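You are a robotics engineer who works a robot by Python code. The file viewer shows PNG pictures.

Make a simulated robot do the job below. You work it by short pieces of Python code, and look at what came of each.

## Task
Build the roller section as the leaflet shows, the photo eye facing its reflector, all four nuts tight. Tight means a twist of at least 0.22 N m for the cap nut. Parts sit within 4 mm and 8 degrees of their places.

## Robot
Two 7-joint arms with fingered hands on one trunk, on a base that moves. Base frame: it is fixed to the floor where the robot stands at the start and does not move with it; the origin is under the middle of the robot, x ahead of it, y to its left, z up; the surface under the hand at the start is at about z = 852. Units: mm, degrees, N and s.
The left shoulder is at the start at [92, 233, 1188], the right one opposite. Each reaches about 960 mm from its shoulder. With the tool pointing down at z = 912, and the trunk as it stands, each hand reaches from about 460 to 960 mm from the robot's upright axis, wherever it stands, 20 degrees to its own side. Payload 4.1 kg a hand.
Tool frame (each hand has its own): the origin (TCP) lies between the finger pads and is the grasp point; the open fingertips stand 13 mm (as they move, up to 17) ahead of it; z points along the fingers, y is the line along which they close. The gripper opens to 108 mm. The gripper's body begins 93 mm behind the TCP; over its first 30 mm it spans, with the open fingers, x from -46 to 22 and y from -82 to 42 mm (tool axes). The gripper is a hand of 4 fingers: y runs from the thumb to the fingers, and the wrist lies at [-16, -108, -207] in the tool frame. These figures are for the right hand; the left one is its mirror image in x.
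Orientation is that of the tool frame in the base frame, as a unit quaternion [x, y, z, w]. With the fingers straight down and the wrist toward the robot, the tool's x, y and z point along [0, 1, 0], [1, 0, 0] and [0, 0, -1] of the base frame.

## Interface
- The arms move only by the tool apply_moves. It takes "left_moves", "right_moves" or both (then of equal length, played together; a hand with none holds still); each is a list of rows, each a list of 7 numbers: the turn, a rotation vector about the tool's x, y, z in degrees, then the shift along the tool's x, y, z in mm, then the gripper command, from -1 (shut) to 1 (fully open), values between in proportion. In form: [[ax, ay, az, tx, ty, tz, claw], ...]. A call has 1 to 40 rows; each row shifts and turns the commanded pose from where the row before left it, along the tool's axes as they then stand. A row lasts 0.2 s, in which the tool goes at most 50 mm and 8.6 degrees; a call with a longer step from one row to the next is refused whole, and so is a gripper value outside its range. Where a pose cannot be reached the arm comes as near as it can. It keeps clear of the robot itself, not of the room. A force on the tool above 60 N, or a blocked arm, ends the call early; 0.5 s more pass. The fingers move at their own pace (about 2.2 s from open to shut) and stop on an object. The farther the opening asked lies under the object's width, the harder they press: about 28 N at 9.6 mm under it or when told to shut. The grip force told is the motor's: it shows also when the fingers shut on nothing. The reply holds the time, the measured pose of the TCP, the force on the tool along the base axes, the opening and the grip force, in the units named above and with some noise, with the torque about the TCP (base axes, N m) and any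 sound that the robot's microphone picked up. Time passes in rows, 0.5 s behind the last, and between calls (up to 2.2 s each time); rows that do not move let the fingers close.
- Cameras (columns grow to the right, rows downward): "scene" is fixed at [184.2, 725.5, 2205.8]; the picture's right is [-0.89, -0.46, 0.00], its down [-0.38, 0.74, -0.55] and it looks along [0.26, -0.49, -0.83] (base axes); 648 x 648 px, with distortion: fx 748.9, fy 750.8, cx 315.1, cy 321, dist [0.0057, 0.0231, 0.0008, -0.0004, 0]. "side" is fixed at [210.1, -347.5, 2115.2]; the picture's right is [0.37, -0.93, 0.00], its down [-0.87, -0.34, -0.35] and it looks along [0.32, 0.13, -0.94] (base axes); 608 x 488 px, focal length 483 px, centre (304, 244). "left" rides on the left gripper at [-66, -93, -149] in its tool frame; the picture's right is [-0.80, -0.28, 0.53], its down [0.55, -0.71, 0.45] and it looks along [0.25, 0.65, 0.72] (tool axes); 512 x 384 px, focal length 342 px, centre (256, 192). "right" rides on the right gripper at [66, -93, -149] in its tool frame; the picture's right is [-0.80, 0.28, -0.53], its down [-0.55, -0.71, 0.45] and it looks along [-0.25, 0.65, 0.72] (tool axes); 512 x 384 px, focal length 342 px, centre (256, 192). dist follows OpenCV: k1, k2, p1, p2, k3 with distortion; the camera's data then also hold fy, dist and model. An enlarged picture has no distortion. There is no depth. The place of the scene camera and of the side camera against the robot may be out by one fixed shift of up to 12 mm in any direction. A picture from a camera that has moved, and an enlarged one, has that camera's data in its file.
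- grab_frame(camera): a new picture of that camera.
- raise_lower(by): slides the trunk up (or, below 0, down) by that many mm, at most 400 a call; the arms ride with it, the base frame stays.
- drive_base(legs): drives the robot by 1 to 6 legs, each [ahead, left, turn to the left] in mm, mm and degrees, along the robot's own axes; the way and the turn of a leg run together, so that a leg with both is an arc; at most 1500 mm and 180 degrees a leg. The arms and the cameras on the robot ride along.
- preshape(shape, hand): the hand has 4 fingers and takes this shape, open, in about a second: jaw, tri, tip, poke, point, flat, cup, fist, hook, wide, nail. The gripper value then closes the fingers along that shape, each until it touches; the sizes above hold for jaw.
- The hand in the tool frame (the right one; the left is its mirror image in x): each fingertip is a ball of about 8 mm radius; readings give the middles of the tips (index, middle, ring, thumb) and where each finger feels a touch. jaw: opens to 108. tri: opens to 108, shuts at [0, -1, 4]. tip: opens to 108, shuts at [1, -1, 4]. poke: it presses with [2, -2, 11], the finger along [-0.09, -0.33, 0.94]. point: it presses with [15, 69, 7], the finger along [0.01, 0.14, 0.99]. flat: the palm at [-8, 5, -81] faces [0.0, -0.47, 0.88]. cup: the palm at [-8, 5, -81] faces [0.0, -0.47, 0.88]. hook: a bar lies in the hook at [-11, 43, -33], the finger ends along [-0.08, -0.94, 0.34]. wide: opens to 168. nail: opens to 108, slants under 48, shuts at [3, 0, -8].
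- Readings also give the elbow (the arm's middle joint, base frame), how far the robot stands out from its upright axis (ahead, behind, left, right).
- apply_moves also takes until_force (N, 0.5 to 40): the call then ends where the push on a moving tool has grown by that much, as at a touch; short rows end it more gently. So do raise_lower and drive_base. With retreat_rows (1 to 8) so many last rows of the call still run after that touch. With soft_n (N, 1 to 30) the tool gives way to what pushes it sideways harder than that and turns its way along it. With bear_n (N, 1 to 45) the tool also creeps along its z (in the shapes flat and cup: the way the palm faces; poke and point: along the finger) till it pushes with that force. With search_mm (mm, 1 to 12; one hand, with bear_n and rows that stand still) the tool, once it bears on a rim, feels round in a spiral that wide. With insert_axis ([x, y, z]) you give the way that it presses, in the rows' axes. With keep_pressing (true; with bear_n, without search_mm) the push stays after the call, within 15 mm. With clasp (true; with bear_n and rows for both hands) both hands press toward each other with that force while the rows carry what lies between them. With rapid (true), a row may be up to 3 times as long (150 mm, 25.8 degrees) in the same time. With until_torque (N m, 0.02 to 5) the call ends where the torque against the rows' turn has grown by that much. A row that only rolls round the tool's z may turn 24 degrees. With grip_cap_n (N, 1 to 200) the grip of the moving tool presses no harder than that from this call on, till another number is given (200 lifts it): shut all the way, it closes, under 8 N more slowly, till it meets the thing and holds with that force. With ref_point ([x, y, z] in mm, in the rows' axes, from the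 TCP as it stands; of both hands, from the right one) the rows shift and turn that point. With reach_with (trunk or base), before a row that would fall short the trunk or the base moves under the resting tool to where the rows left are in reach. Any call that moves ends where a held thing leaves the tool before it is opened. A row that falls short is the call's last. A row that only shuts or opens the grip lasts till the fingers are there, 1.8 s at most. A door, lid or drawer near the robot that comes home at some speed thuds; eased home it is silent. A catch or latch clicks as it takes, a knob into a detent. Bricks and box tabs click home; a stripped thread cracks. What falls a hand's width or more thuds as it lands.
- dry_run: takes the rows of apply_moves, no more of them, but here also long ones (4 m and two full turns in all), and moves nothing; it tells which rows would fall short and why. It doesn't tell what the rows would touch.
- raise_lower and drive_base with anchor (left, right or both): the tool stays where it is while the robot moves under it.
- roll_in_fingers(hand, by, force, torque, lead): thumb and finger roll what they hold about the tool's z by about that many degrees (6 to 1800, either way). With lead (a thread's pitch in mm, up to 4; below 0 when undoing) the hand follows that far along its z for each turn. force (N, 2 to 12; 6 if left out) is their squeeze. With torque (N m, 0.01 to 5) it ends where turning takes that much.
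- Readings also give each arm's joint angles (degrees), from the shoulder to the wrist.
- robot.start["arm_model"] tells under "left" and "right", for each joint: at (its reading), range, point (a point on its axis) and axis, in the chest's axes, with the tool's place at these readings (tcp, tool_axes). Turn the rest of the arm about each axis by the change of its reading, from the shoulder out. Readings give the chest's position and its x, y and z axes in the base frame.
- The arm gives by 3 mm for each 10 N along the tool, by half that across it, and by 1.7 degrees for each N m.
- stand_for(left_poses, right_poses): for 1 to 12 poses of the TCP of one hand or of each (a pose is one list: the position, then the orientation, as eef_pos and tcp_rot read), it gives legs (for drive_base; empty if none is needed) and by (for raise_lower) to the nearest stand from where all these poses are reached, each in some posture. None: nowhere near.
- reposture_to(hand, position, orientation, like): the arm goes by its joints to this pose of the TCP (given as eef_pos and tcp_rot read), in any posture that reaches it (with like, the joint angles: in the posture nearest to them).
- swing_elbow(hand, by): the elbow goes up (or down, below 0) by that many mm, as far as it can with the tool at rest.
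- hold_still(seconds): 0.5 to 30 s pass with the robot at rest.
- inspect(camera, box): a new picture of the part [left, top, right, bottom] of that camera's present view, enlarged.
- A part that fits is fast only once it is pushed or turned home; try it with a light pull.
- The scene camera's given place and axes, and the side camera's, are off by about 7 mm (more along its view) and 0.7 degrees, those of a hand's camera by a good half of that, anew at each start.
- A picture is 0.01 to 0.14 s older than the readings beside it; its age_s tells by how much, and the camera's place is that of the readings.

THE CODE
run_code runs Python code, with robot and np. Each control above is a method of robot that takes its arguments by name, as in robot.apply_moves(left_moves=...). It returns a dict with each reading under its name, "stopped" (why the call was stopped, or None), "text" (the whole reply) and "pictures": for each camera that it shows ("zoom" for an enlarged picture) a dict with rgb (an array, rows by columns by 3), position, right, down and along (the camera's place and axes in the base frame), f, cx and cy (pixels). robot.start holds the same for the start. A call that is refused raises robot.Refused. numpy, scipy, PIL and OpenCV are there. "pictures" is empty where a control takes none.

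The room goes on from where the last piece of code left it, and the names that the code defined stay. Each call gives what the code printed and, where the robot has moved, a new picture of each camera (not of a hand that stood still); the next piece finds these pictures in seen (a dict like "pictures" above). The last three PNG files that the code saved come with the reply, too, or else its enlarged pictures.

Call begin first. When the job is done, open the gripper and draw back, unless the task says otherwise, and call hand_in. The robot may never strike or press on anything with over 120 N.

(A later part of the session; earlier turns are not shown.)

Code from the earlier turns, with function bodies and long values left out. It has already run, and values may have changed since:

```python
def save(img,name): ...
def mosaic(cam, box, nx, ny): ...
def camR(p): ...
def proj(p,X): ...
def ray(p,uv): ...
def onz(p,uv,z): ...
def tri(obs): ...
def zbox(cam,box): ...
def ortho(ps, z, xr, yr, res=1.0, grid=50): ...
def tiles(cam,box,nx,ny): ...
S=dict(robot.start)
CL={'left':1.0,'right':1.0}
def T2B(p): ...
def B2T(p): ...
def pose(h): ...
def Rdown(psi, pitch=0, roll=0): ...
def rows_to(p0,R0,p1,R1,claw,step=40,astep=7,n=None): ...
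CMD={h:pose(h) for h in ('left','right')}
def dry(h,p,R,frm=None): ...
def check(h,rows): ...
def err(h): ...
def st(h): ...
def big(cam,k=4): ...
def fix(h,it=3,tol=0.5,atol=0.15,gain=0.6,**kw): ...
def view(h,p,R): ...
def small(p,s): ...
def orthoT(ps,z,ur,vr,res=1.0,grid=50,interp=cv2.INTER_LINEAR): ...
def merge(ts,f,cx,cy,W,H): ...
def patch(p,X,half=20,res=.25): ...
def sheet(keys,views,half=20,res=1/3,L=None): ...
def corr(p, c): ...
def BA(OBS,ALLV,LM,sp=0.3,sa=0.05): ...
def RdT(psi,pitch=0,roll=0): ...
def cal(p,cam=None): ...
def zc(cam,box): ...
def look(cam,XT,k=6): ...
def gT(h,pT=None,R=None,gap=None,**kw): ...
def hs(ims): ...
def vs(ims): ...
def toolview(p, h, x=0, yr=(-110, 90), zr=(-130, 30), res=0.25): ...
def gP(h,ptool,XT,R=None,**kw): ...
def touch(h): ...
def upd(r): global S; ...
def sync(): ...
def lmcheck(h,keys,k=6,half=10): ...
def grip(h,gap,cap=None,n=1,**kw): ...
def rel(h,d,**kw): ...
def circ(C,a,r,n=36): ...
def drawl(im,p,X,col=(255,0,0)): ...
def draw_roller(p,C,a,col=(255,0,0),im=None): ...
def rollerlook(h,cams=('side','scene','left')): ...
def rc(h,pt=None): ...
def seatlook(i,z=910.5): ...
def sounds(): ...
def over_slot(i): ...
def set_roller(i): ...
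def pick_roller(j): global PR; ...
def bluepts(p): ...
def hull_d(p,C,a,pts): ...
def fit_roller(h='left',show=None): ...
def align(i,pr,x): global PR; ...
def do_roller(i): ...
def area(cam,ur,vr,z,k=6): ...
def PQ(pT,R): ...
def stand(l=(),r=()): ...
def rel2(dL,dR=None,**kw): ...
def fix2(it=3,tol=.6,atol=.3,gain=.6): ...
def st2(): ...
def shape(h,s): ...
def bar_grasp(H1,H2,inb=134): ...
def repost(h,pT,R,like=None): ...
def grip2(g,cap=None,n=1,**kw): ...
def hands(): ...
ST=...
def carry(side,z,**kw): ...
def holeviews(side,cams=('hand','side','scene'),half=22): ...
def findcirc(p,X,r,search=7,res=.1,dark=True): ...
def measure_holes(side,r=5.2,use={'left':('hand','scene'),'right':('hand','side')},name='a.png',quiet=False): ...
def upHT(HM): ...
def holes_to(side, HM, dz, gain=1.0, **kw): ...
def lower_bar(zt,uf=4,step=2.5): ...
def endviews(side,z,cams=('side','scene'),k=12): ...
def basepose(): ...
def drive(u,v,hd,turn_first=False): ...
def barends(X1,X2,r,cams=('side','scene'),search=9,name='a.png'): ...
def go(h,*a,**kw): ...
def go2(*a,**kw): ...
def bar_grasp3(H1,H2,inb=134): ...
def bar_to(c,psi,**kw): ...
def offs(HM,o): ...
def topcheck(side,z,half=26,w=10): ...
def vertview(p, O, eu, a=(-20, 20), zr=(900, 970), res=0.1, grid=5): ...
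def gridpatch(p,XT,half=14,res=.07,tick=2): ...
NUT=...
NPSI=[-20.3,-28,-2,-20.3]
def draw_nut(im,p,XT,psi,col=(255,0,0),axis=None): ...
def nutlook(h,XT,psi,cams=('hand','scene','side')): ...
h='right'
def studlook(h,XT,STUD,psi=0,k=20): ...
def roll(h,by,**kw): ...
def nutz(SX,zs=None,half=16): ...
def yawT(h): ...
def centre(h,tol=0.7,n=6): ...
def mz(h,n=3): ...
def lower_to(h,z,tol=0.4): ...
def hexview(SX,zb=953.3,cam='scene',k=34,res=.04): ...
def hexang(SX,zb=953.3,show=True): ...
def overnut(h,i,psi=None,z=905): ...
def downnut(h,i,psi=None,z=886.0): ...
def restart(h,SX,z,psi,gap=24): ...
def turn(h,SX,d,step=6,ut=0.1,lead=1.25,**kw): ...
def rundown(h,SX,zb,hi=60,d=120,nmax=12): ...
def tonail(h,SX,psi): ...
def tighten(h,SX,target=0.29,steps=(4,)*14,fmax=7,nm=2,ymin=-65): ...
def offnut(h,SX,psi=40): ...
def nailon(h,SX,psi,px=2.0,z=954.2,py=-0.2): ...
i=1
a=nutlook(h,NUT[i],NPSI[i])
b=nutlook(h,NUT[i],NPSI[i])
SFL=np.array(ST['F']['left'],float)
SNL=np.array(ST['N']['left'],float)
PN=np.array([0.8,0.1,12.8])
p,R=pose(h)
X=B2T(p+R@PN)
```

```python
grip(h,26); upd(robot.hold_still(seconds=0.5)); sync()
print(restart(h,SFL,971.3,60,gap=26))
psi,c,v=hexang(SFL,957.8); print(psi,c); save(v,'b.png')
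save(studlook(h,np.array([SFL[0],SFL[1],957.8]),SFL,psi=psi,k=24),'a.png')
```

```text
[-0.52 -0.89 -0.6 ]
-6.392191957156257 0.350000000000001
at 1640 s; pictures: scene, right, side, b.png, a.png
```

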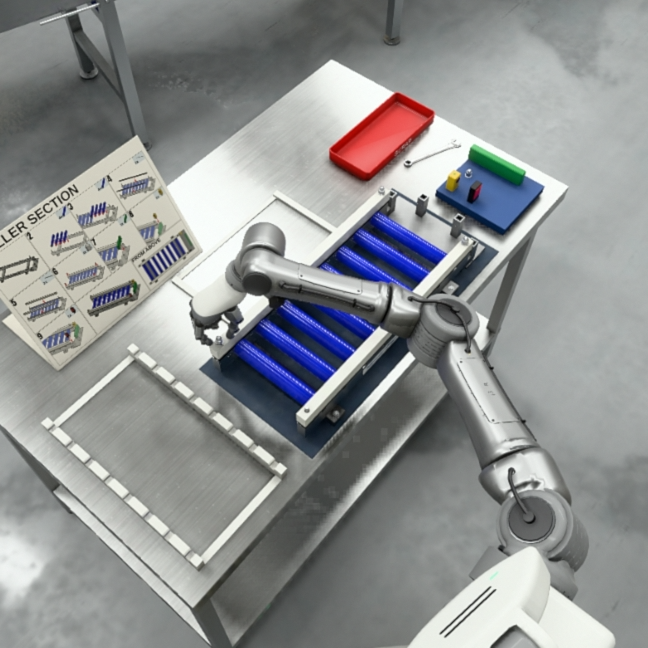

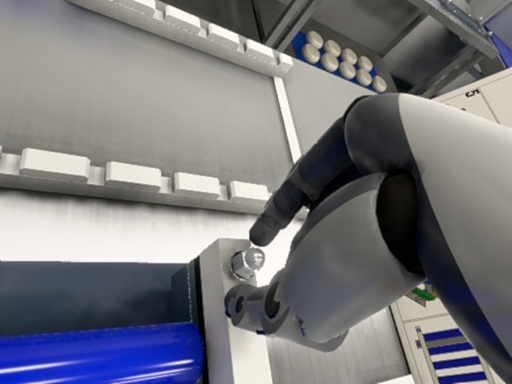

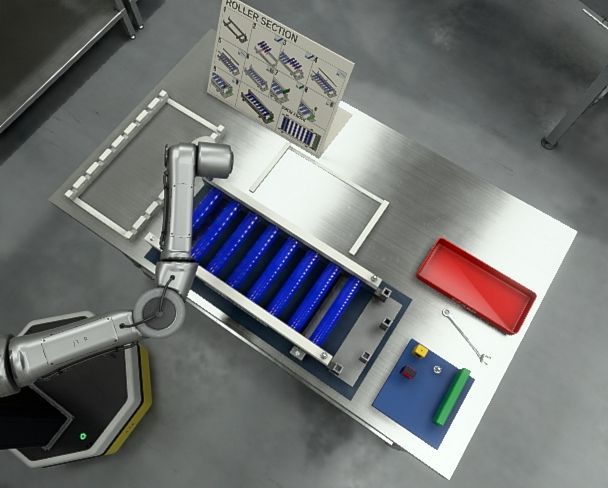

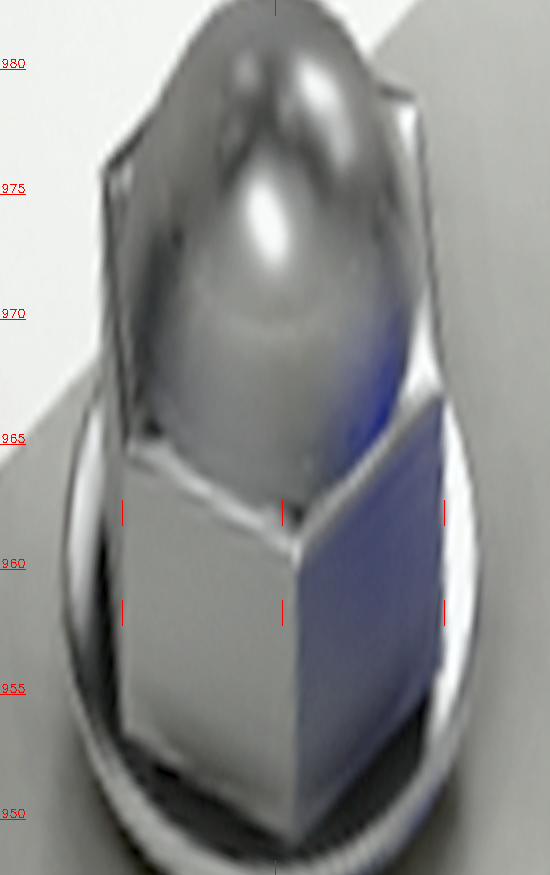

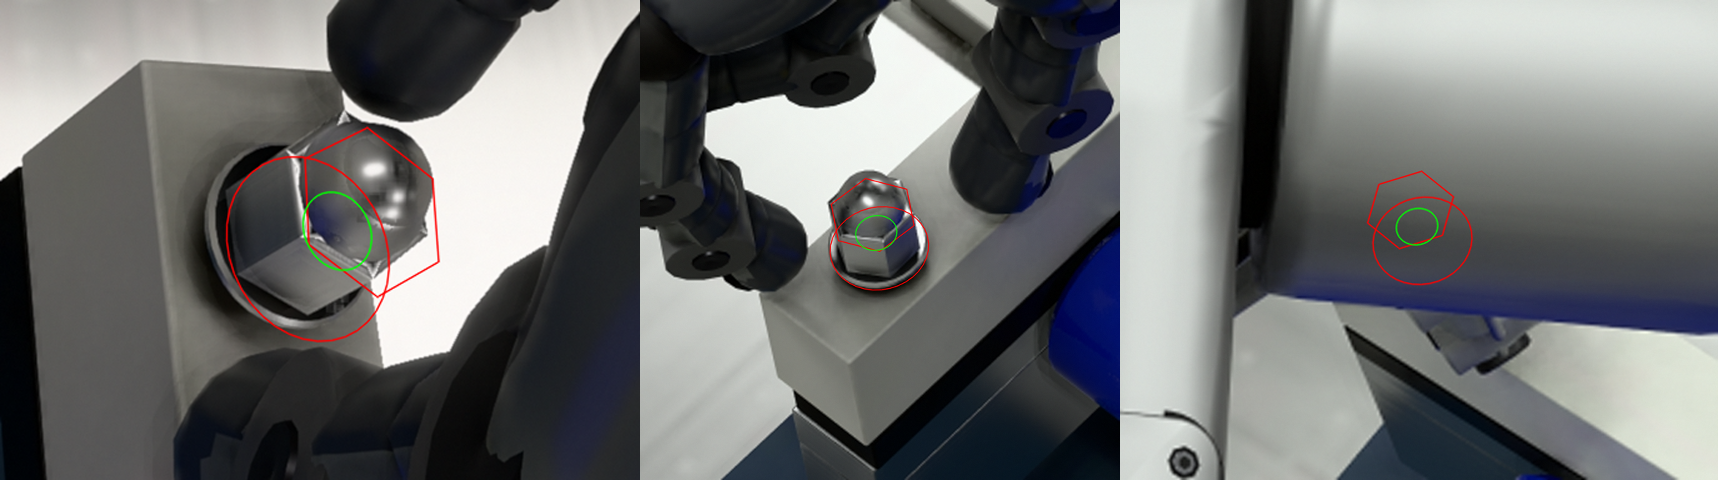

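```python
def rundown(h,SX,zb,hi=60,d=120,nmax=12,zmin=967.2):
    ms=[]
    for k in range(nmax):
        el=B2T(S[h+'_elbow'])[2]
        if el>1200 or el<1080:
            grip(h,26); upd(robot.swing_elbow(hand=h,by=-(el-1150))); sync()
        e=restart(h,SX,max(zb+13.4,zmin),hi); grip(h,0,cap=9); print('zb %.2f'%zb,'e',e,'F',B2T(S[h+'_wrist_force']).round(1),'gap',S[h+'_finger_gap'],touch(h))
        y0=yawT(h); r=turn(h,SX,d,step=6,ut=0.08); zb-=1.25*(y0-yawT(h))/360; ms.append(S[h+'_ft_torque'][2])
        if r['stopped'] or ms[-1]>0.075 or sounds(): break
    return zb,ms
grip(h,0,cap=8); st(h); print(touch(h))
r=turn(h,SFL,120,step=6,ut=0.08,bear_n=2)
zb=957.4
zb,ms=rundown(h,SFL,zb,nmax=2)
e=restart(h,SFL,zb+13.4,60)
psi,c,v=hexang(SFL,zb); print(psi,c,zb); save(v,'b.png')
save(studlook(h,np.array([SFL[0],SFL[1],zb]),SFL,psi=psi,k=24),'a.png')
```

```text
right T [657.89 275.88 972.1 ] err [-0.03 -0.37  0.8 ] [0.26 0.19 0.3 ] F [ 2.62  2.44 -0.1 ] M [ 0.04 -0.05 -0.01] gap 6.9 grip 7.4
[[2.1, 6.8, 5.0], None, None, [0.9, -6.8, 3.2]]
turned 120.2 None [] p [656.1 274.4 969.7] F [2.6 0.7 2.6] Mz 0.01 gap 9.3 [[1.6, 5.3, 3.7], None, None, [1.2, -8.1, 3.7]] elb [ 323.  158. 1079.]
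zb 957.40 e [-0.11  0.43 -0.7 ] F [ 1.2 -0.9 -0.3] gap 10.1 [[1.0, 6.7, 3.8], None, None, [1.0, -5.3, 3.0]]
turned 119.6 None [] p [656.8 276.5 970.4] F [ 1.1 -1.   0.1] Mz 0.05 gap 10.2 [[1.2, 6.7, 3.3], None, None, [1.2, -6.5, 3.5]] elb [ 327.  131. 1161.]
zb 956.98 e [-0.06 -0.68 -0.38] F [ 1.8  1.2 -1.1] gap 9.8 [[0.2, 6.7, 3.8], None, None, [0.2, -5.8, 2.9]]
turned 120.5 None [] p [656.7 274.6 969.6] F [-0.4  0.6  1.2] Mz 0.0 gap 7.4 [[-0.4, 5.7, 4.2], None, None, [1.6, -6.4, 2.8]] elb [ 329.  131. 1166.]
7.857808042843743 -0.14999999999999947 956.5665074840063
at 1678 s; pictures: scene, side, b.png, a.png
```

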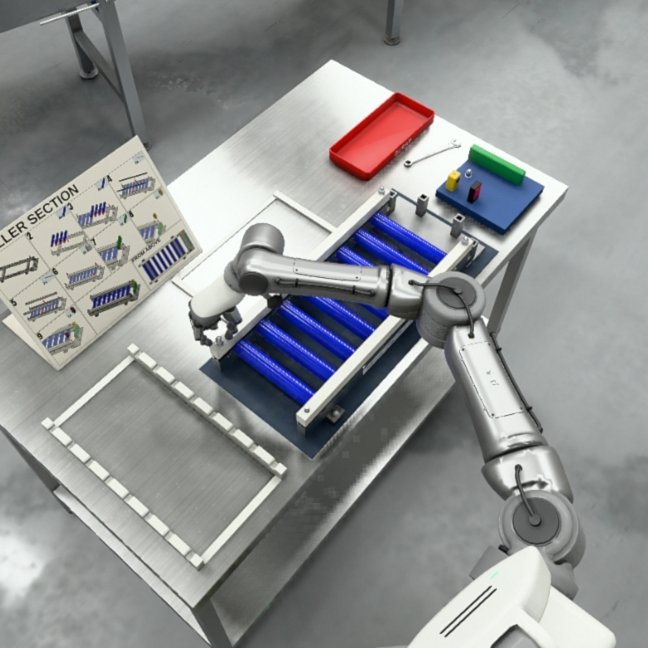

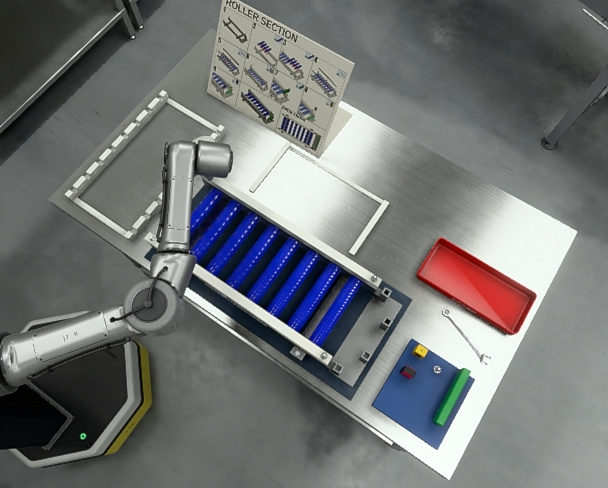

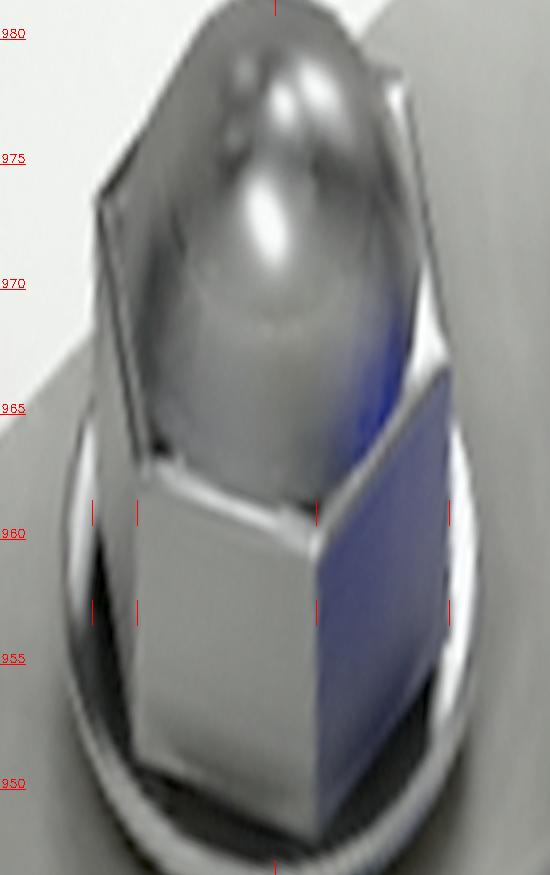

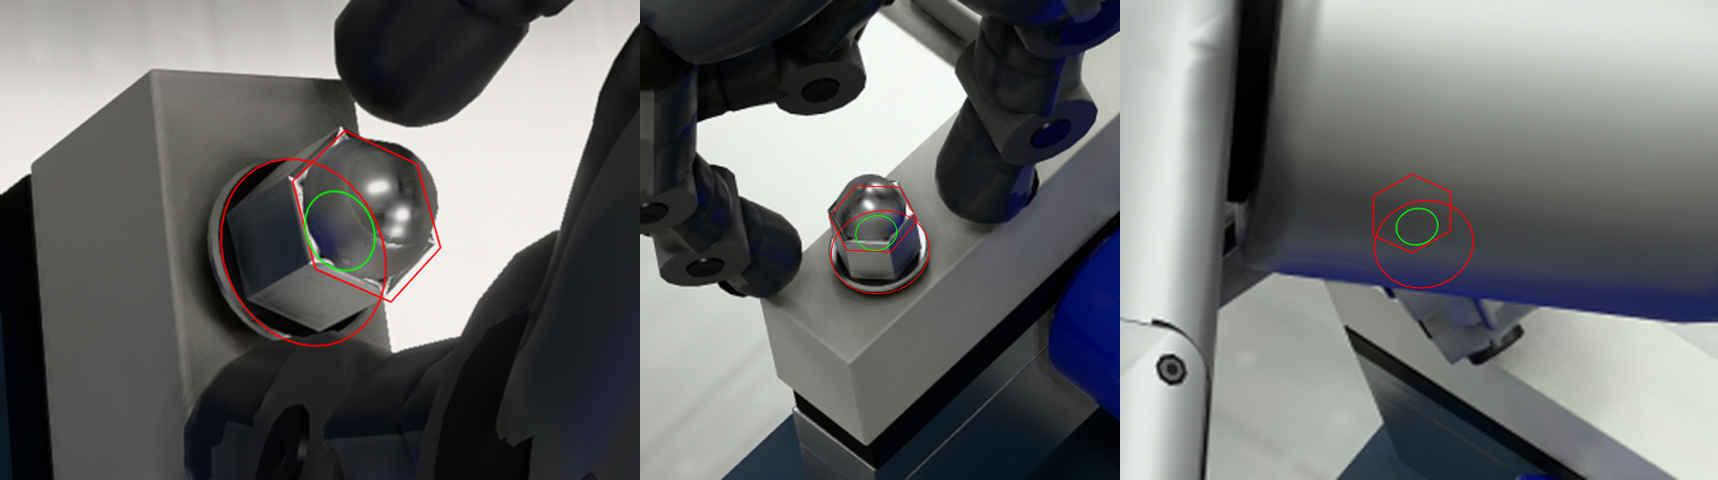

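```python
zb,ms=rundown(h,SFL,zb,hi=63,nmax=11)
print(zb,ms,yawT(h))
grip(h,26); sync(); rel(h,[0,0,30],step=10)
gT(h,[SFL[0],SFL[1],1005],RdT(60),astep=8)
psi,c,v=hexang(SFL,953.3); print(psi,c,zb); save(v,'b.png')
save(studlook(h,np.array([SFL[0],SFL[1],953.3]),SFL,psi=psi,k=24),'a.png')
```

```text
zb 956.57 e [0.17 0.05 0.13] F [0.5 0.5 0.9] gap 7.5 [[0.6, 5.8, 5.3], None, None, [1.5, -7.0, 3.0]]
turned 119.9 None [] p [656.3 275.5 970.4] F [ 0.1  0.5 -0.8] Mz 0.02 gap 6.2 [[0.7, 5.7, 4.7], None, None, [1.2, -6.9, 2.8]] elb [ 327.  123. 1176.]
zb 956.15 e [ 0.53 -0.17  0.15] F [0.7 1.  0.1] gap 7.1 [[-0.1, 6.6, 5.0], None, None, [0.5, -6.4, 3.1]]
turned 119.9 None [] p [656.7 275.  969.7] F [-1.1  1.4 -0.3] Mz 0.02 gap 7.8 [[0.0, 5.6, 4.5], None, None, [0.5, -7.1, 3.3]] elb [ 326.  126. 1184.]
zb 955.73 e [-0.57 -0.32  0.27] F [-0.3  1.2 -0.4] gap 8.4 [[-0.4, 6.9, 5.3], None, None, [0.2, -5.3, 3.4]]
turned 119.8 None [] p [656.2 275.  969.6] F [0.7 2.4 0.1] Mz 0.03 gap 7.1 [[0.6, 5.7, 5.7], None, None, [1.1, -6.6, 2.5]] elb [ 326.  126. 1196.]
zb 955.32 e [-0.24  0.06 -0.72] F [ 1.6  0.6 -0.2] gap 11.3 [[0.3, 6.8, 3.9], None, None, [1.2, -7.5, 3.4]]
turned 120.4 None [] p [657.1 275.8 969. ] F [-1.  -1.6 -0.1] Mz 0.01 gap 9.6 [[1.2, 6.1, 3.4], None, None, [1.1, -6.9, 2.7]] elb [ 325.  127. 1210.]
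zb 954.90 e [-0.06  0.62 -0.3 ] F [ 1.2  0.6 -0.5] gap 8.4 [[-0.4, 6.1, 3.7], None, None, [1.0, -6.6, 3.4]]
turned 120.2 None [] p [656.4 275.6 967.8] F [ 1.1 -1.9  0.4] Mz 0.03 gap 8.9 [[0.1, 6.0, 4.7], None, None, [1.7, -7.2, 2.7]] elb [ 325.  123. 1156.]
zb 954.48 e [-0.32  0.87 -0.28] F [-0.2 -0.3  0.2] gap 10.8 [[0.5, 6.0, 3.9], None, None, [1.5, -6.6, 2.8]]
turned 120.7 None [] p [657.3 275.5 966.9] F [ 0.7  0.1 -0.5] Mz 0.01 gap 9.8 [[-0.1, 5.8, 3.7], None, None, [0.5, -6.5, 2.9]] elb [ 325.  126. 1162.]
zb 954.06 e [ 0.36 -0.31 -1.16] F [1.1 2.  0.5] gap 6.4 [[1.2, 5.4, 5.4], None, None, [0.9, -7.2, 3.7]]
turned 119.9 None [] p [655.9 275.8 965.7] F [-1.2 -3.4  0.2] Mz 0.04 gap 6.1 [[1.5, 6.2, 6.7], None, None, [1.4, -7.1, 3.3]] elb [ 326.  127. 1171.]
zb 953.65 e [-0.72  0.36  1.2 ] F [1.2 1.8 0. ] gap 9.5 [[0.4, 5.5, 5.5], None, None, [0.9, -7.4, 2.9]]
turned 119.9 None [] p [657.5 276.1 966.7] F [ 1.3 -1.1 -0.8] Mz -0.04 gap 9.1 [[1.2, 5.5, 4.7], None, None, [0.8, -7.1, 1.6]] elb [ 325.  124. 1183.]
zb 953.23 e [-0.42  0.84 -0.7 ] F [0.7 1.4 1.1] gap 10.3 [[0.2, 5.9, 4.4], None, None, [0.8, -6.5, 3.3]]
turned 119.5 None [] p [656.6 276.9 967.9] F [ 3.5 -1.   0.5] Mz 0.06 gap 9.6 [[-0.6, 7.1, 3.7], None, None, [1.7, -9.1, 3.2]] elb [ 327.  123. 1189.]
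zb 952.82 e [-0.21 -0.54 -0.3 ] F [ 1.1  2.3 -0.2] gap 12.7 [[-0.2, 7.7, 3.9], None, None, [2.4, -5.5, 2.6]]
turned 120.1 None [] p [654.5 274.6 968.1] F [-2.5 -0.9  1.6] Mz 0.05 gap 12.2 [[1.3, 6.0, 4.1], None, None, [2.7, -7.7, 1.9]] elb [ 326.  123. 1200.]
zb 952.40 e [ 0.49 -0.9  -0.3 ] F [0.3 1.1 0.9] gap 11.0 [[0.0, 9.0, 3.9], None, None, [2.3, -4.8, 3.0]]
turned 96.3 stopped in row 17 (right hand): the torque grew by the amoun [] p [654.3 267.9 966.1] F [-5.8 -2.9 -0.2] Mz -0.01 gap 10.0 [[4.3, 4.4, 3.2], None, None, [4.6, -6.9, 1.7]] elb [ 298.   82. 1215.]
952.0639478953868 [0.02, 0.02, 0.03, 0.01, 0.03, 0.01, 0.04, -0.04, 0.06, 0.05, -0.01] -33.34305559897943
14.357808042843743 -0.09999999999999942 952.0639478953868
at 1819 s; pictures: scene, right, side, b.png, a.png
```

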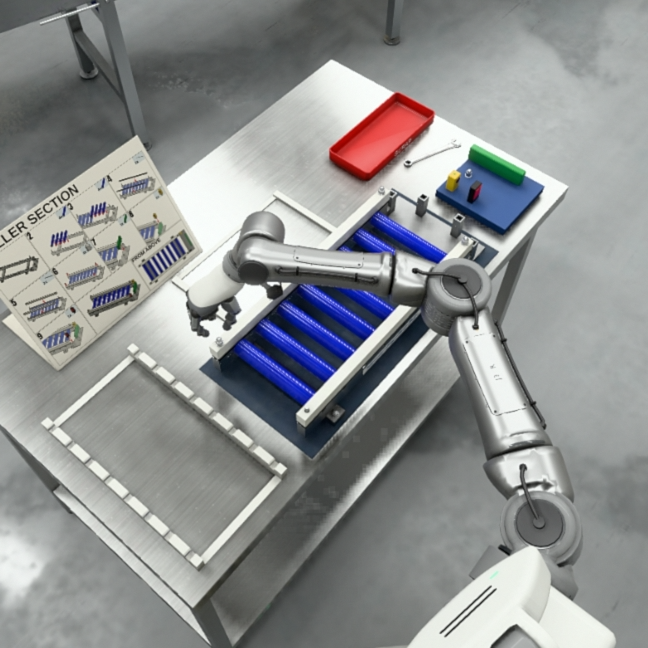

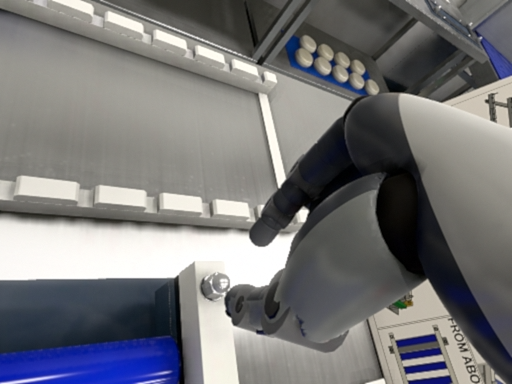

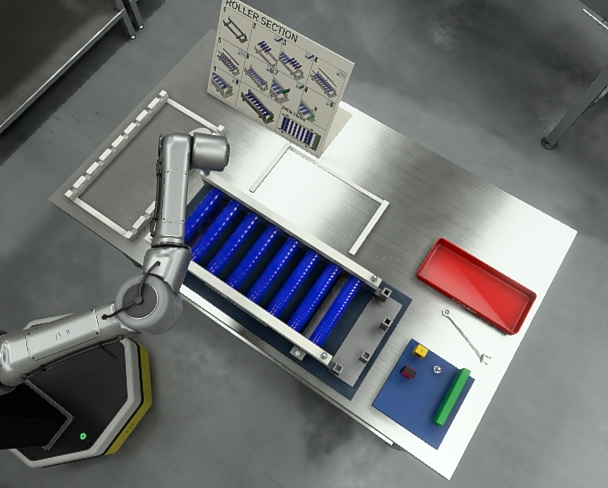

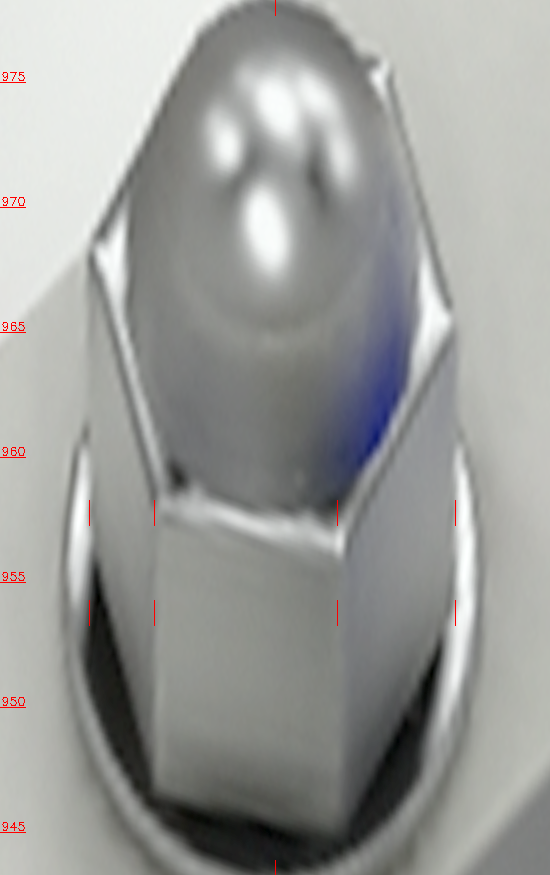

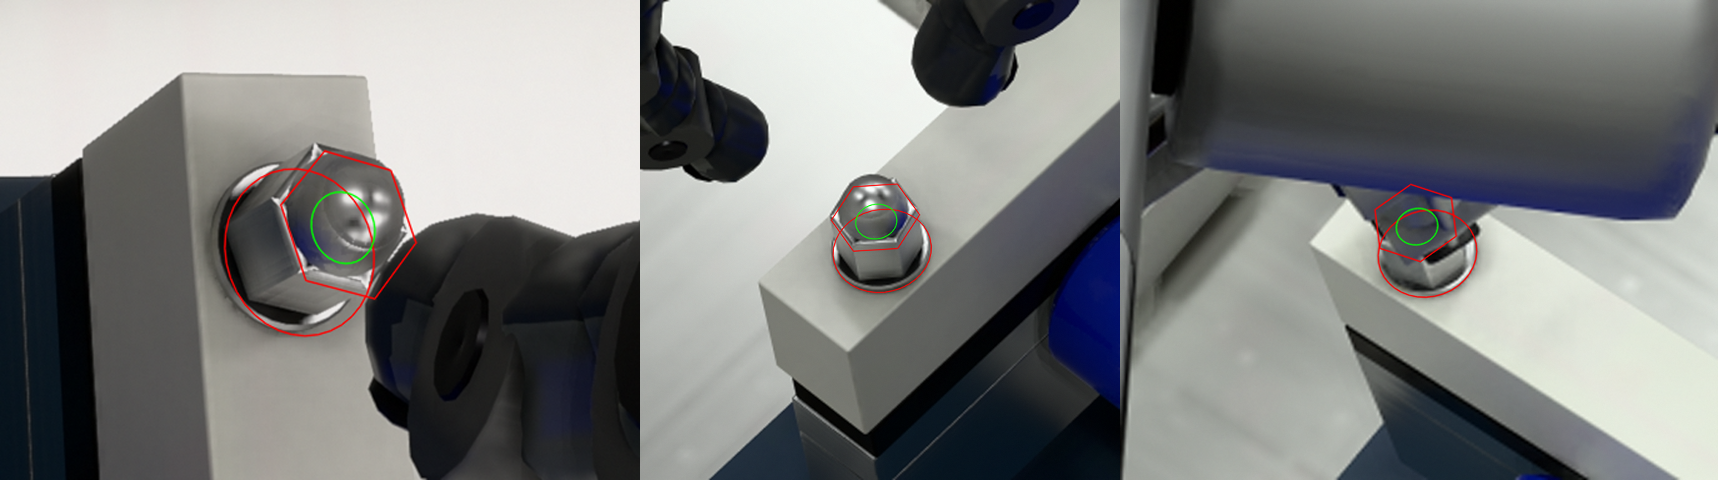

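```python
el=B2T(S[h+'_elbow'])[2]; upd(robot.swing_elbow(hand=h,by=-(el-1150))); sync()
shape(h,'nail'); grip(h,22)
nailon(h,SFL,76,px=2.2)
log=tighten(h,SFL,steps=(8,8,8,8,6,6,6,4,4,4,3,3,3,3,3,3,3,3,3,3),target=0.285,nm=2)
def offnut(h,SX,psi=60):
    grip(h,24); sync(); rel(h,[0,0,32],step=8)
    gT(h,[SX[0],SX[1],995],RdT(psi),astep=8)
    a,c,v=hexang(SX); print('hex',a,c); save(v,'b.png'); return a
a=offnut(h,SFL)
```

```text
e [ 0.96 -0.09 -0.7 ] stud in tool [ 3.6  -0.13  0.9 ]
right T [660.82 275.63 954.2 ] err [0. 0. 0.] [0. 0. 0.] F [ 1.75 -2.27  0.  ] M [ 0.04 -0.01 -0.07] gap 7.2 grip 27.9
[[4.0, 7.5, -3.2], None, None, [1.8, -6.0, -6.1]] [[3.3, 12.2, -7.0], [-8.8, -3.5, -63.5], [-26.5, -4.5, -69.9], [2.2, -10.7, -9.2]]
yaw 67.9 M 0.096 Ftool [-4.2 -0.5 -2.3] stud [ 3.4 -0.7  0.9] 7.3 28.2 [[0.6, 8.6, -3.1], None, None, [2.3, -5.7, -7.3]] None []
yaw 60.0 M 0.087 Ftool [-3.6  1.2 -1.8] stud [ 3.3 -0.2  0.2] 7.0 28.0 [[1.2, 8.4, -2.5], None, None, [2.4, -6.4, -8.2]] None []
yaw 52.0 M 0.107 Ftool [-1.5  3.2 -1.3] stud [ 3.2 -0.1  0.3] 7.1 28.6 [[1.1, 7.9, -3.1], None, None, [1.4, -5.6, -8.7]] None []
yaw 44.3 M 0.147 Ftool [-0.6  2.1 -2.1] stud [ 1.9 -0.7  1.2] 7.3 28.2 [[1.7, 7.9, -3.2], None, None, [1.6, -5.5, -7.7]] None []
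yaw 38.4 M 0.160 Ftool [0.1 1.8 0. ] stud [ 1.9 -0.5  1.4] 6.9 27.9 [[1.1, 8.1, -2.3], None, None, [3.3, -5.7, -7.6]] None []
yaw 32.4 M 0.148 Ftool [-0.2  2.  -1.8] stud [ 2.6 -0.4  1.9] 7.3 27.4 [[2.7, 7.2, -5.2], None, None, [4.1, -6.4, -7.1]] None []
yaw 26.3 M 0.178 Ftool [-0.4  2.  -1.9] stud [ 2.5 -0.3  1.8] 7.1 27.9 [[2.0, 6.9, -6.2], None, None, [3.8, -5.8, -7.1]] None []
yaw 22.4 M 0.219 Ftool [-0.2  2.5 -2.5] stud [3.5 0.8 0.7] 7.1 28.1 [[2.5, 8.0, -6.3], None, None, [4.1, -6.4, -6.9]] None []
yaw 18.1 M 0.190 Ftool [-0.2  0.  -2.9] stud [3.6 0.7 0.7] 7.2 27.7 [[2.9, 7.1, -6.3], None, None, [4.8, -6.8, -6.0]] None []
yaw 14.2 M 0.232 Ftool [-1.7  1.2 -2.6] stud [3.6 0.8 0.7] 7.1 27.6 [[3.5, 8.3, -5.6], None, None, [3.5, -7.6, -5.6]] None []
yaw 11.2 M 0.231 Ftool [-1.4 -0.6 -2.7] stud [ 3.1 -0.1  1.4] 7.3 28.2 [[2.5, 6.8, -5.9], None, None, [3.7, -7.6, -5.2]] None []
yaw 8.5 M 0.230 Ftool [-1.8 -1.1 -3. ] stud [ 3.2 -0.   1.5] 7.0 27.8 [[2.4, 7.9, -5.8], None, None, [5.1, -7.3, -6.1]] None []
yaw 5.4 M 0.200 Ftool [-1.6 -1.1 -0.2] stud [ 3.5 -0.   1.5] 7.0 27.7 [[4.1, 7.2, -6.6], None, None, [3.7, -6.6, -5.2]] None []
yaw 1.9 M 0.008 Ftool [-5.4 -2.  -1.7] stud [5.4 0.4 0.9] 6.5 28.4 [[5.0, 7.8, -4.7], None, None, [5.8, -5.9, -4.2]] None []
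hex 23.857808042843743 -0.09999999999999942
at 1869 s; pictures: scene, right, side, b.png
```

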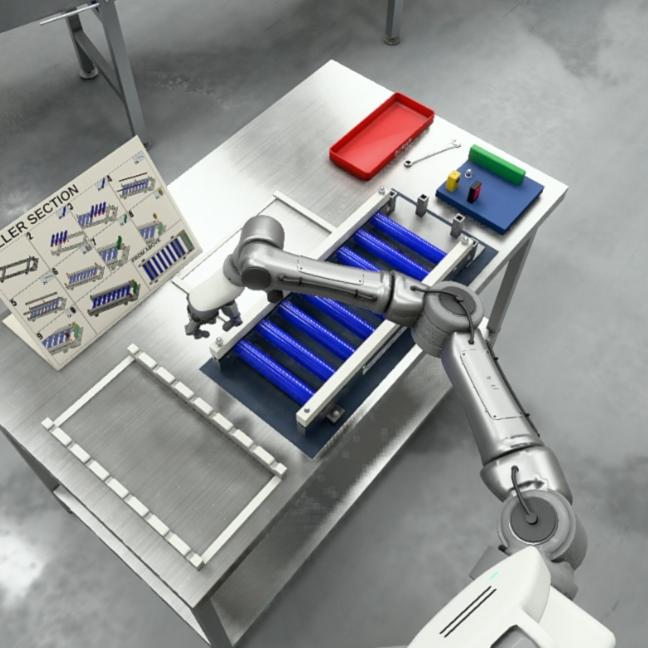

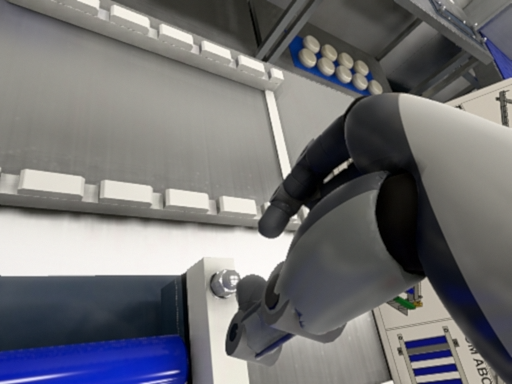

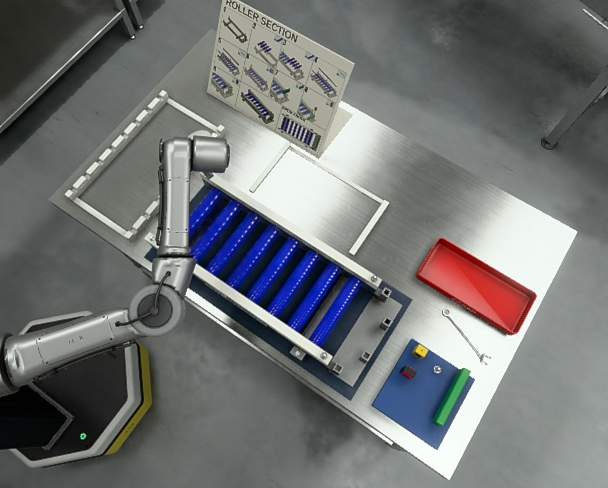

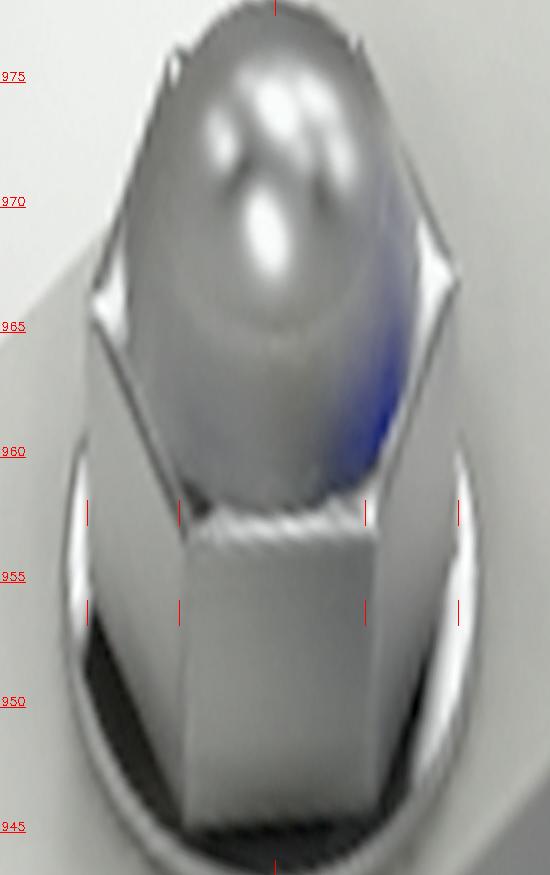

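```python
def nailon(h,SX,psi,px=2.0,z=954.1,py=-0.2):
    sg=1 if h=='right' else -1
    P=np.array([sg*px,py,0])
    gP(h,P,[SX[0],SX[1],983],RdT(psi),gap=21,step=15); centre(h)
    gP(h,P,[SX[0],SX[1],z+1.5],RdT(psi),step=3,until_force=3)
    CMD[h]=(T2B([SX[0],SX[1],z+0.7])-RdT(psi)@P,RdT(psi)); e=centre(h,0.7,5)
    grip(h,0,cap=4); sync()
    for k in range(5):
        p,R=pose(h); s=R.T@(T2B([SX[0],SX[1],953.3])-p); dz=z-B2T(p)[2]; dx=s[0]-sg*px
        if (dz>-0.35 or S[h+'_wrist_force'][2]>1.5) and abs(dx)<0.6: break
        dzz=max(min(dz,0),-1)*0.8 if S[h+'_wrist_force'][2]<1.5 else 0
        rel(h,B2T(R[:,0])*np.clip(dx*0.6,-1,1)+[0,0,dzz],still=1); sync()
    grip(h,0,cap=200,n=3); sync()
    p,R=pose(h); print('e',e,'stud in tool',R.T@(T2B([SX[0],SX[1],953.3])-p)); st(h); print(touch(h),S[h+'_fingertips'])
nailon(h,SFL,28,px=1.8)
log=tighten(h,SFL,steps=(6,6,4,3,3,3,3,3,3,3,3,3,3,3,3),target=0.285,nm=3)
a=offnut(h,SFL)
```

```text
e [-0.92 -1.78 -0.  ] stud in tool [-0.37  1.07  0.9 ]
right T [656.18 276.21 954.2 ] err [0. 0. 0.] [0. 0. 0.] F [ 2.94 -1.18  1.4 ] M [-0.01 -0.04 -0.05] gap 9.2 grip 28.7
[[4.9, 9.5, -3.2], None, None, [-0.1, -4.9, -5.8]] [[3.4, 12.0, -8.5], [-9.4, -2.1, -62.9], [-27.3, -5.0, -70.2], [1.4, -10.5, -8.8]]
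yaw 22.4 M 0.039 Ftool [-2.8  0.4 -0.4] stud [-0.2  0.8  0.9] 8.8 28.2 [[2.6, 7.8, -4.5], None, None, [1.0, -6.1, -6.9]] None []
yaw 16.3 M 0.154 Ftool [-2.3  1.5 -0.6] stud [-0.3  1.   0.9] 8.6 28.0 [[1.4, 6.7, -5.9], None, None, [3.7, -6.5, -7.4]] None []
yaw 12.7 M 0.240 Ftool [-0.3  2.8 -2.4] stud [-0.2  1.2  0.9] 8.8 28.0 [[2.1, 7.9, -4.6], None, None, [2.1, -6.0, -7.2]] None []
yaw 9.4 M 0.241 Ftool [-1.2  4.4 -0.5] stud [-0.2  1.4  1. ] 8.8 27.8 [[1.2, 8.2, -5.9], None, None, [3.0, -6.4, -6.9]] None []
yaw 6.5 M 0.252 Ftool [-0.4  3.  -0.6] stud [-0.3  1.5  1. ] 8.7 28.1 [[1.2, 8.0, -5.7], None, None, [3.5, -6.0, -6.8]] None []
yaw 3.4 M 0.261 Ftool [ 0.6  1.9 -0.1] stud [-0.1  1.6  1. ] 8.7 28.5 [[1.3, 7.8, -5.8], None, None, [3.5, -7.0, -7.0]] None []
yaw 0.3 M 0.234 Ftool [-0.3  3.5  0.2] stud [2.4 0.7 0.9] 8.5 27.6 [[1.7, 8.6, -6.6], None, None, [3.8, -7.5, -7.9]] None []
yaw -2.4 M 0.275 Ftool [ 0.1  4.  -1.1] stud [2.5 0.8 0.9] 8.5 28.2 [[2.5, 8.0, -6.2], None, None, [4.0, -7.4, -8.3]] None []
yaw -5.4 M 0.252 Ftool [-0.4  3.8 -1.5] stud [2.5 1.  0.9] 8.9 28.2 [[2.8, 8.3, -6.1], None, None, [2.7, -7.0, -8.6]] None []
yaw -8.7 M 0.225 Ftool [ 0.8  4.1 -1.2] stud [2.1 1.  1.6] 8.7 28.0 [[1.7, 9.4, -5.8], None, None, [3.5, -5.7, -8.4]] None []
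yaw -11.5 M 0.211 Ftool [ 2.1  1.8 -1.2] stud [1.7 1.1 1.6] 8.8 28.0 [[1.2, 9.1, -5.7], None, None, [2.6, -6.2, -6.7]] None []
yaw -14.3 M 0.157 Ftool [ 5.5  3.5 -1.4] stud [-0.4  1.7  0.8] 9.1 28.3 [[1.4, 8.7, -6.2], None, None, [0.7, -5.7, -6.0]] None []
hex 16.607808042843743 -0.09999999999999942
at 1917 s; pictures: scene, right, side, b.png
```

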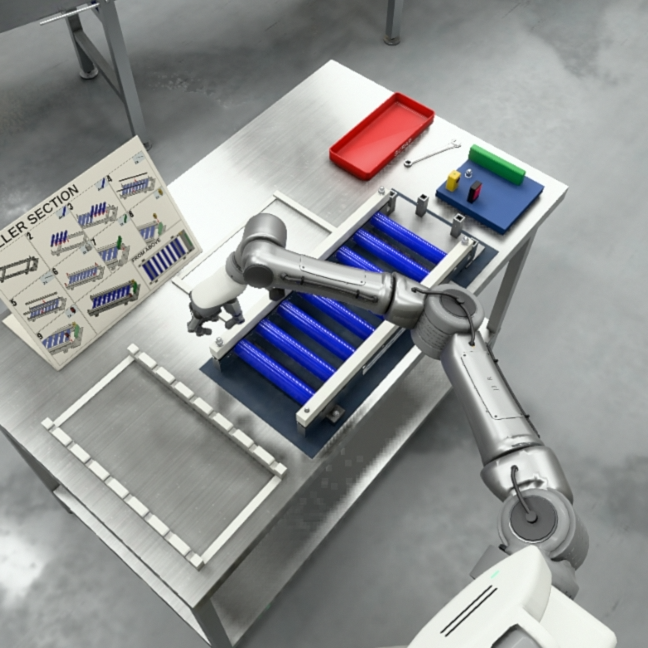

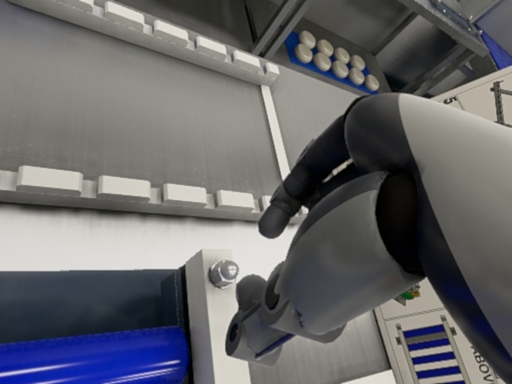

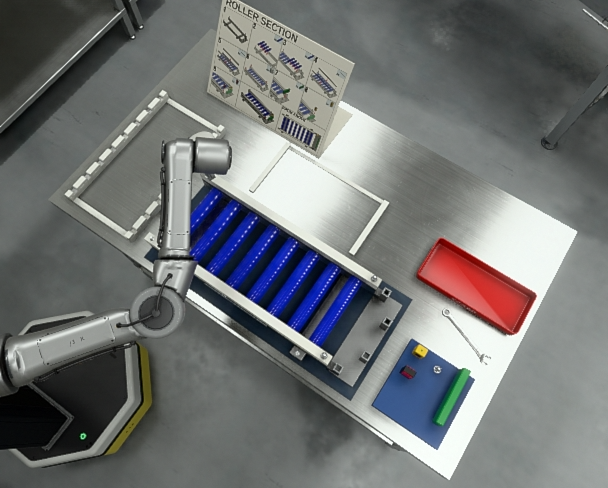

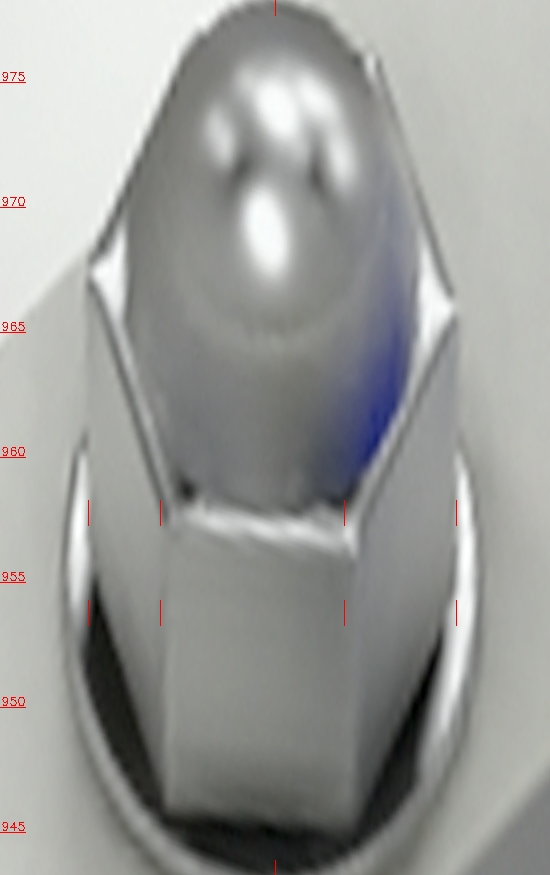

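```python
nailon(h,SFL,21,px=2.0,z=953.7)
log=tighten(h,SFL,steps=(6,6,4,3,3,3,3,3,3,3,3,3),target=0.285,nm=3)
a=offnut(h,SFL)
```

```text
e [0.07 0.98 0.7 ] stud in tool [ 1.84 -0.02 -0.29]
right T [657.96 274.67 953.  ] err [0. 0. 0.] [0. 0. 0.] F [-2.45  1.29  3.2 ] M [-0.02 -0.07  0.02] gap 8.8 grip 27.8
[[3.8, 8.3, -3.2], None, None, [1.0, -6.4, -4.6]] [[3.0, 12.0, -8.5], [-10.0, -2.3, -63.1], [-26.5, -3.6, -69.6], [2.2, -11.7, -8.5]]
yaw 15.1 M 0.054 Ftool [ 0.3 -3.2 -2.7] stud [ 2.1 -0.4 -0.1] 8.2 27.6 [[2.0, 7.4, -6.5], None, None, [2.4, -6.6, -6.6]] None []
yaw 9.3 M 0.166 Ftool [ 0.4  0.2 -3.2] stud [ 2.  -0.4 -0.2] 8.9 27.7 [[1.8, 6.7, -6.4], None, None, [3.0, -6.8, -7.5]] None []
yaw 5.3 M 0.196 Ftool [ 1.9 -1.3 -3.5] stud [ 2.4 -0.6  0.9] 8.5 28.2 [[2.6, 6.9, -6.8], None, None, [3.6, -7.0, -7.1]] None []
yaw 2.2 M 0.170 Ftool [ 2.2 -1.2 -3.1] stud [ 2.8 -0.6  0.8] 8.8 27.4 [[2.6, 6.9, -8.0], None, None, [3.7, -7.3, -6.0]] None []
yaw -0.7 M 0.108 Ftool [ 0.9  0.3 -3.3] stud [3.1 0.6 0.8] 8.8 28.4 [[2.8, 7.5, -8.8], None, None, [4.7, -7.1, -5.0]] None []
hex 16.357808042843743 -0.09999999999999942
at 1949 s; pictures: scene, right, side, b.png
```

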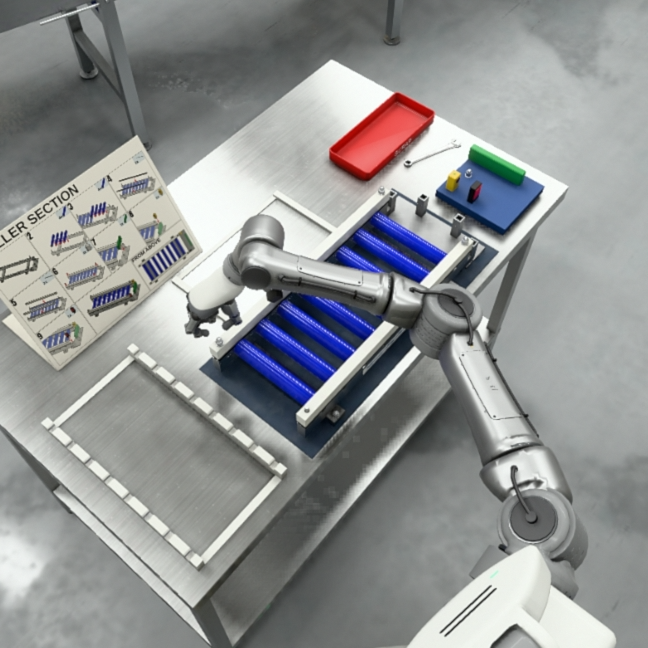

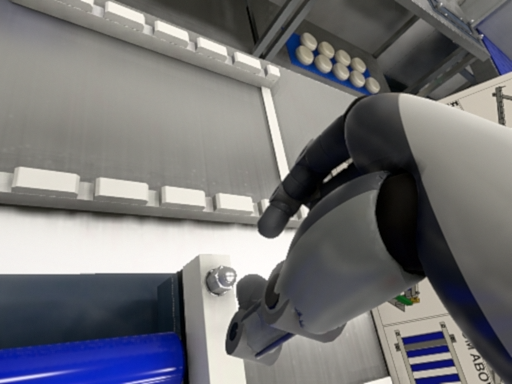

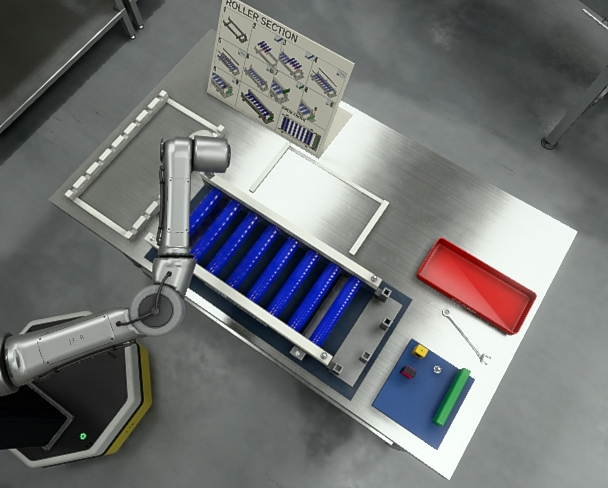

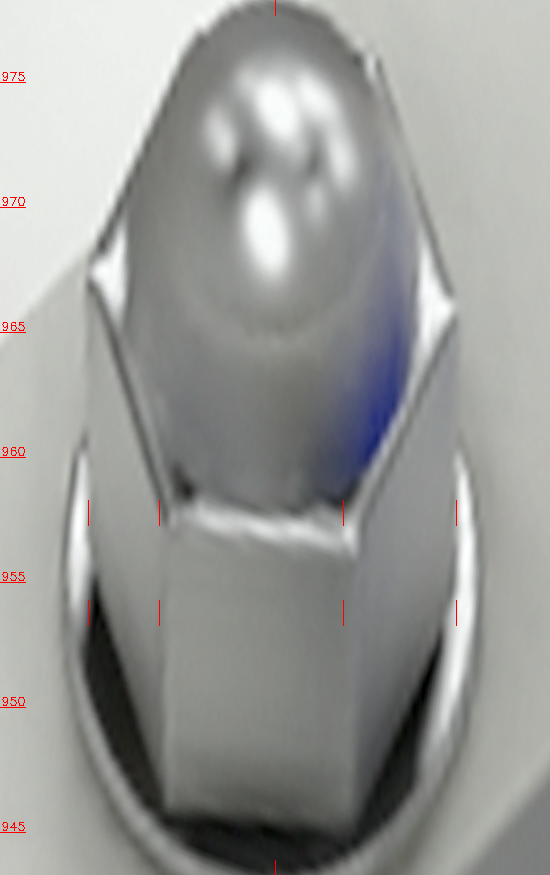

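```python
def tighten(h,SX,target=0.29,steps=(4,)*14,fmax=8,nm=2,ymin=-65,fx0=-2.5):
    log=[]; sg=1 if h=='right' else -1
    m,f=mz(h,1); ft=pose(h)[1].T@T2B(f)
    for d in steps:
        if yawT(h)-d<ymin: break
        n=max(1,int(round(d/2))); sx=float(np.clip(0.25*(ft[0]-fx0),-.7,.7)); sy=float(np.clip(0.15*ft[1],-.5,.5))
        r=upd(robot.apply_moves(**{h+'_moves':[[0,0,d/n,sx/n,sy/n,0,CL[h]]]*n},until_torque=0.33,ref_point=[2.3*sg,0,0])); sync()
        m0=S[h+'_ft_torque'][2]
        m,f=mz(h,nm); p,R=pose(h); rp=R.T@(T2B([SX[0],SX[1],953.3])-p); ft=R.T@T2B(f); p=B2T(p)
        ms=(m[2]*nm+m0)/(nm+1)+(-2.3*sg*ft[1])*(-1)/1000
        log.append((yawT(h),ms))
        print('yaw %.1f'%yawT(h),'M %.3f'%ms,'Ftool',ft.round(1),'stud',rp.round(1),S[h+'_finger_gap'],S[h+'_grip_force'],touch(h),r['stopped'],sounds())
        if ms>target or r['stopped'] or np.linalg.norm(f)>fmax or np.hypot(rp[0]-2.3*sg,rp[1])>4.5 or touch(h) is None: break
        if len(log)>2 and ms<max(l[1] for l in log)-0.06: break
    return log
nailon(h,SFL,21,px=1.0,z=954.0)
log=tighten(h,SFL,steps=(4,4,4,3,3,3,3,3,3,3,3,3,3),target=0.285,nm=3)
a=offnut(h,SFL)
```

```text
e [ 0.82  1.47 -0.7 ] stud in tool [ 1.1  -1.22  0.6 ]
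right T [658.84 275.79 953.9 ] err [0. 0. 0.] [0. 0. 0.] F [-1.66 -1.71  1.1 ] M [0.01 0.02 0.  ] gap 9.4 grip 28.3
[[1.4, 5.5, -7.8], None, None, [-0.2, -7.0, -5.8]] [[3.3, 10.6, -8.6], [-8.9, -2.0, -63.3], [-26.9, -5.6, -70.3], [1.7, -13.5, -9.0]]
yaw 16.8 M 0.105 Ftool [-2.6  0.  -2.3] stud [ 1.  -1.3  0.6] 9.3 28.5 [[1.2, 6.0, -5.2], None, None, [1.0, -8.0, -5.5]] None []
yaw 13.0 M 0.135 Ftool [-3.   1.1 -2.3] stud [ 0.6 -1.3  0.7] 9.4 27.9 [[-0.2, 6.8, -3.2], None, None, [1.3, -6.9, -7.2]] None []
yaw 9.2 M 0.205 Ftool [-0.9 -1.2 -1.4] stud [0.1 1.  1.2] 9.5 28.4 [[-0.5, 5.8, -4.0], None, None, [2.8, -6.9, -8.2]] None []
yaw 6.1 M 0.212 Ftool [-2.9 -0.1 -0. ] stud [0.5 1.2 1.2] 9.5 28.2 [[0.1, 6.7, -4.6], None, None, [2.8, -6.2, -8.2]] None []
yaw 3.2 M 0.231 Ftool [-1.6  2.7  0.1] stud [ 1.2 -0.2  0.5] 9.5 27.8 [[1.3, 6.6, -4.0], None, None, [3.0, -7.0, -8.3]] None []
yaw 0.3 M 0.254 Ftool [-2.4  0.8 -1.6] stud [ 1.4 -0.3  0.4] 9.6 28.1 [[0.6, 6.8, -5.1], None, None, [3.5, -7.6, -7.2]] None []
yaw -2.7 M 0.235 Ftool [-3.   1.1 -1.2] stud [ 1.1 -0.1  0.4] 9.2 28.4 [[1.1, 6.6, -4.3], None, None, [3.2, -8.1, -8.4]] None []
yaw -5.9 M 0.185 Ftool [-1.9  0.1 -1.8] stud [-0.6 -0.2  0.9] 9.3 27.9 [[0.5, 6.7, -4.5], None, None, [1.7, -8.3, -8.8]] None []
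hex 16.357808042843743 -0.09999999999999942
at 1990 s; pictures: scene, side, b.png
```

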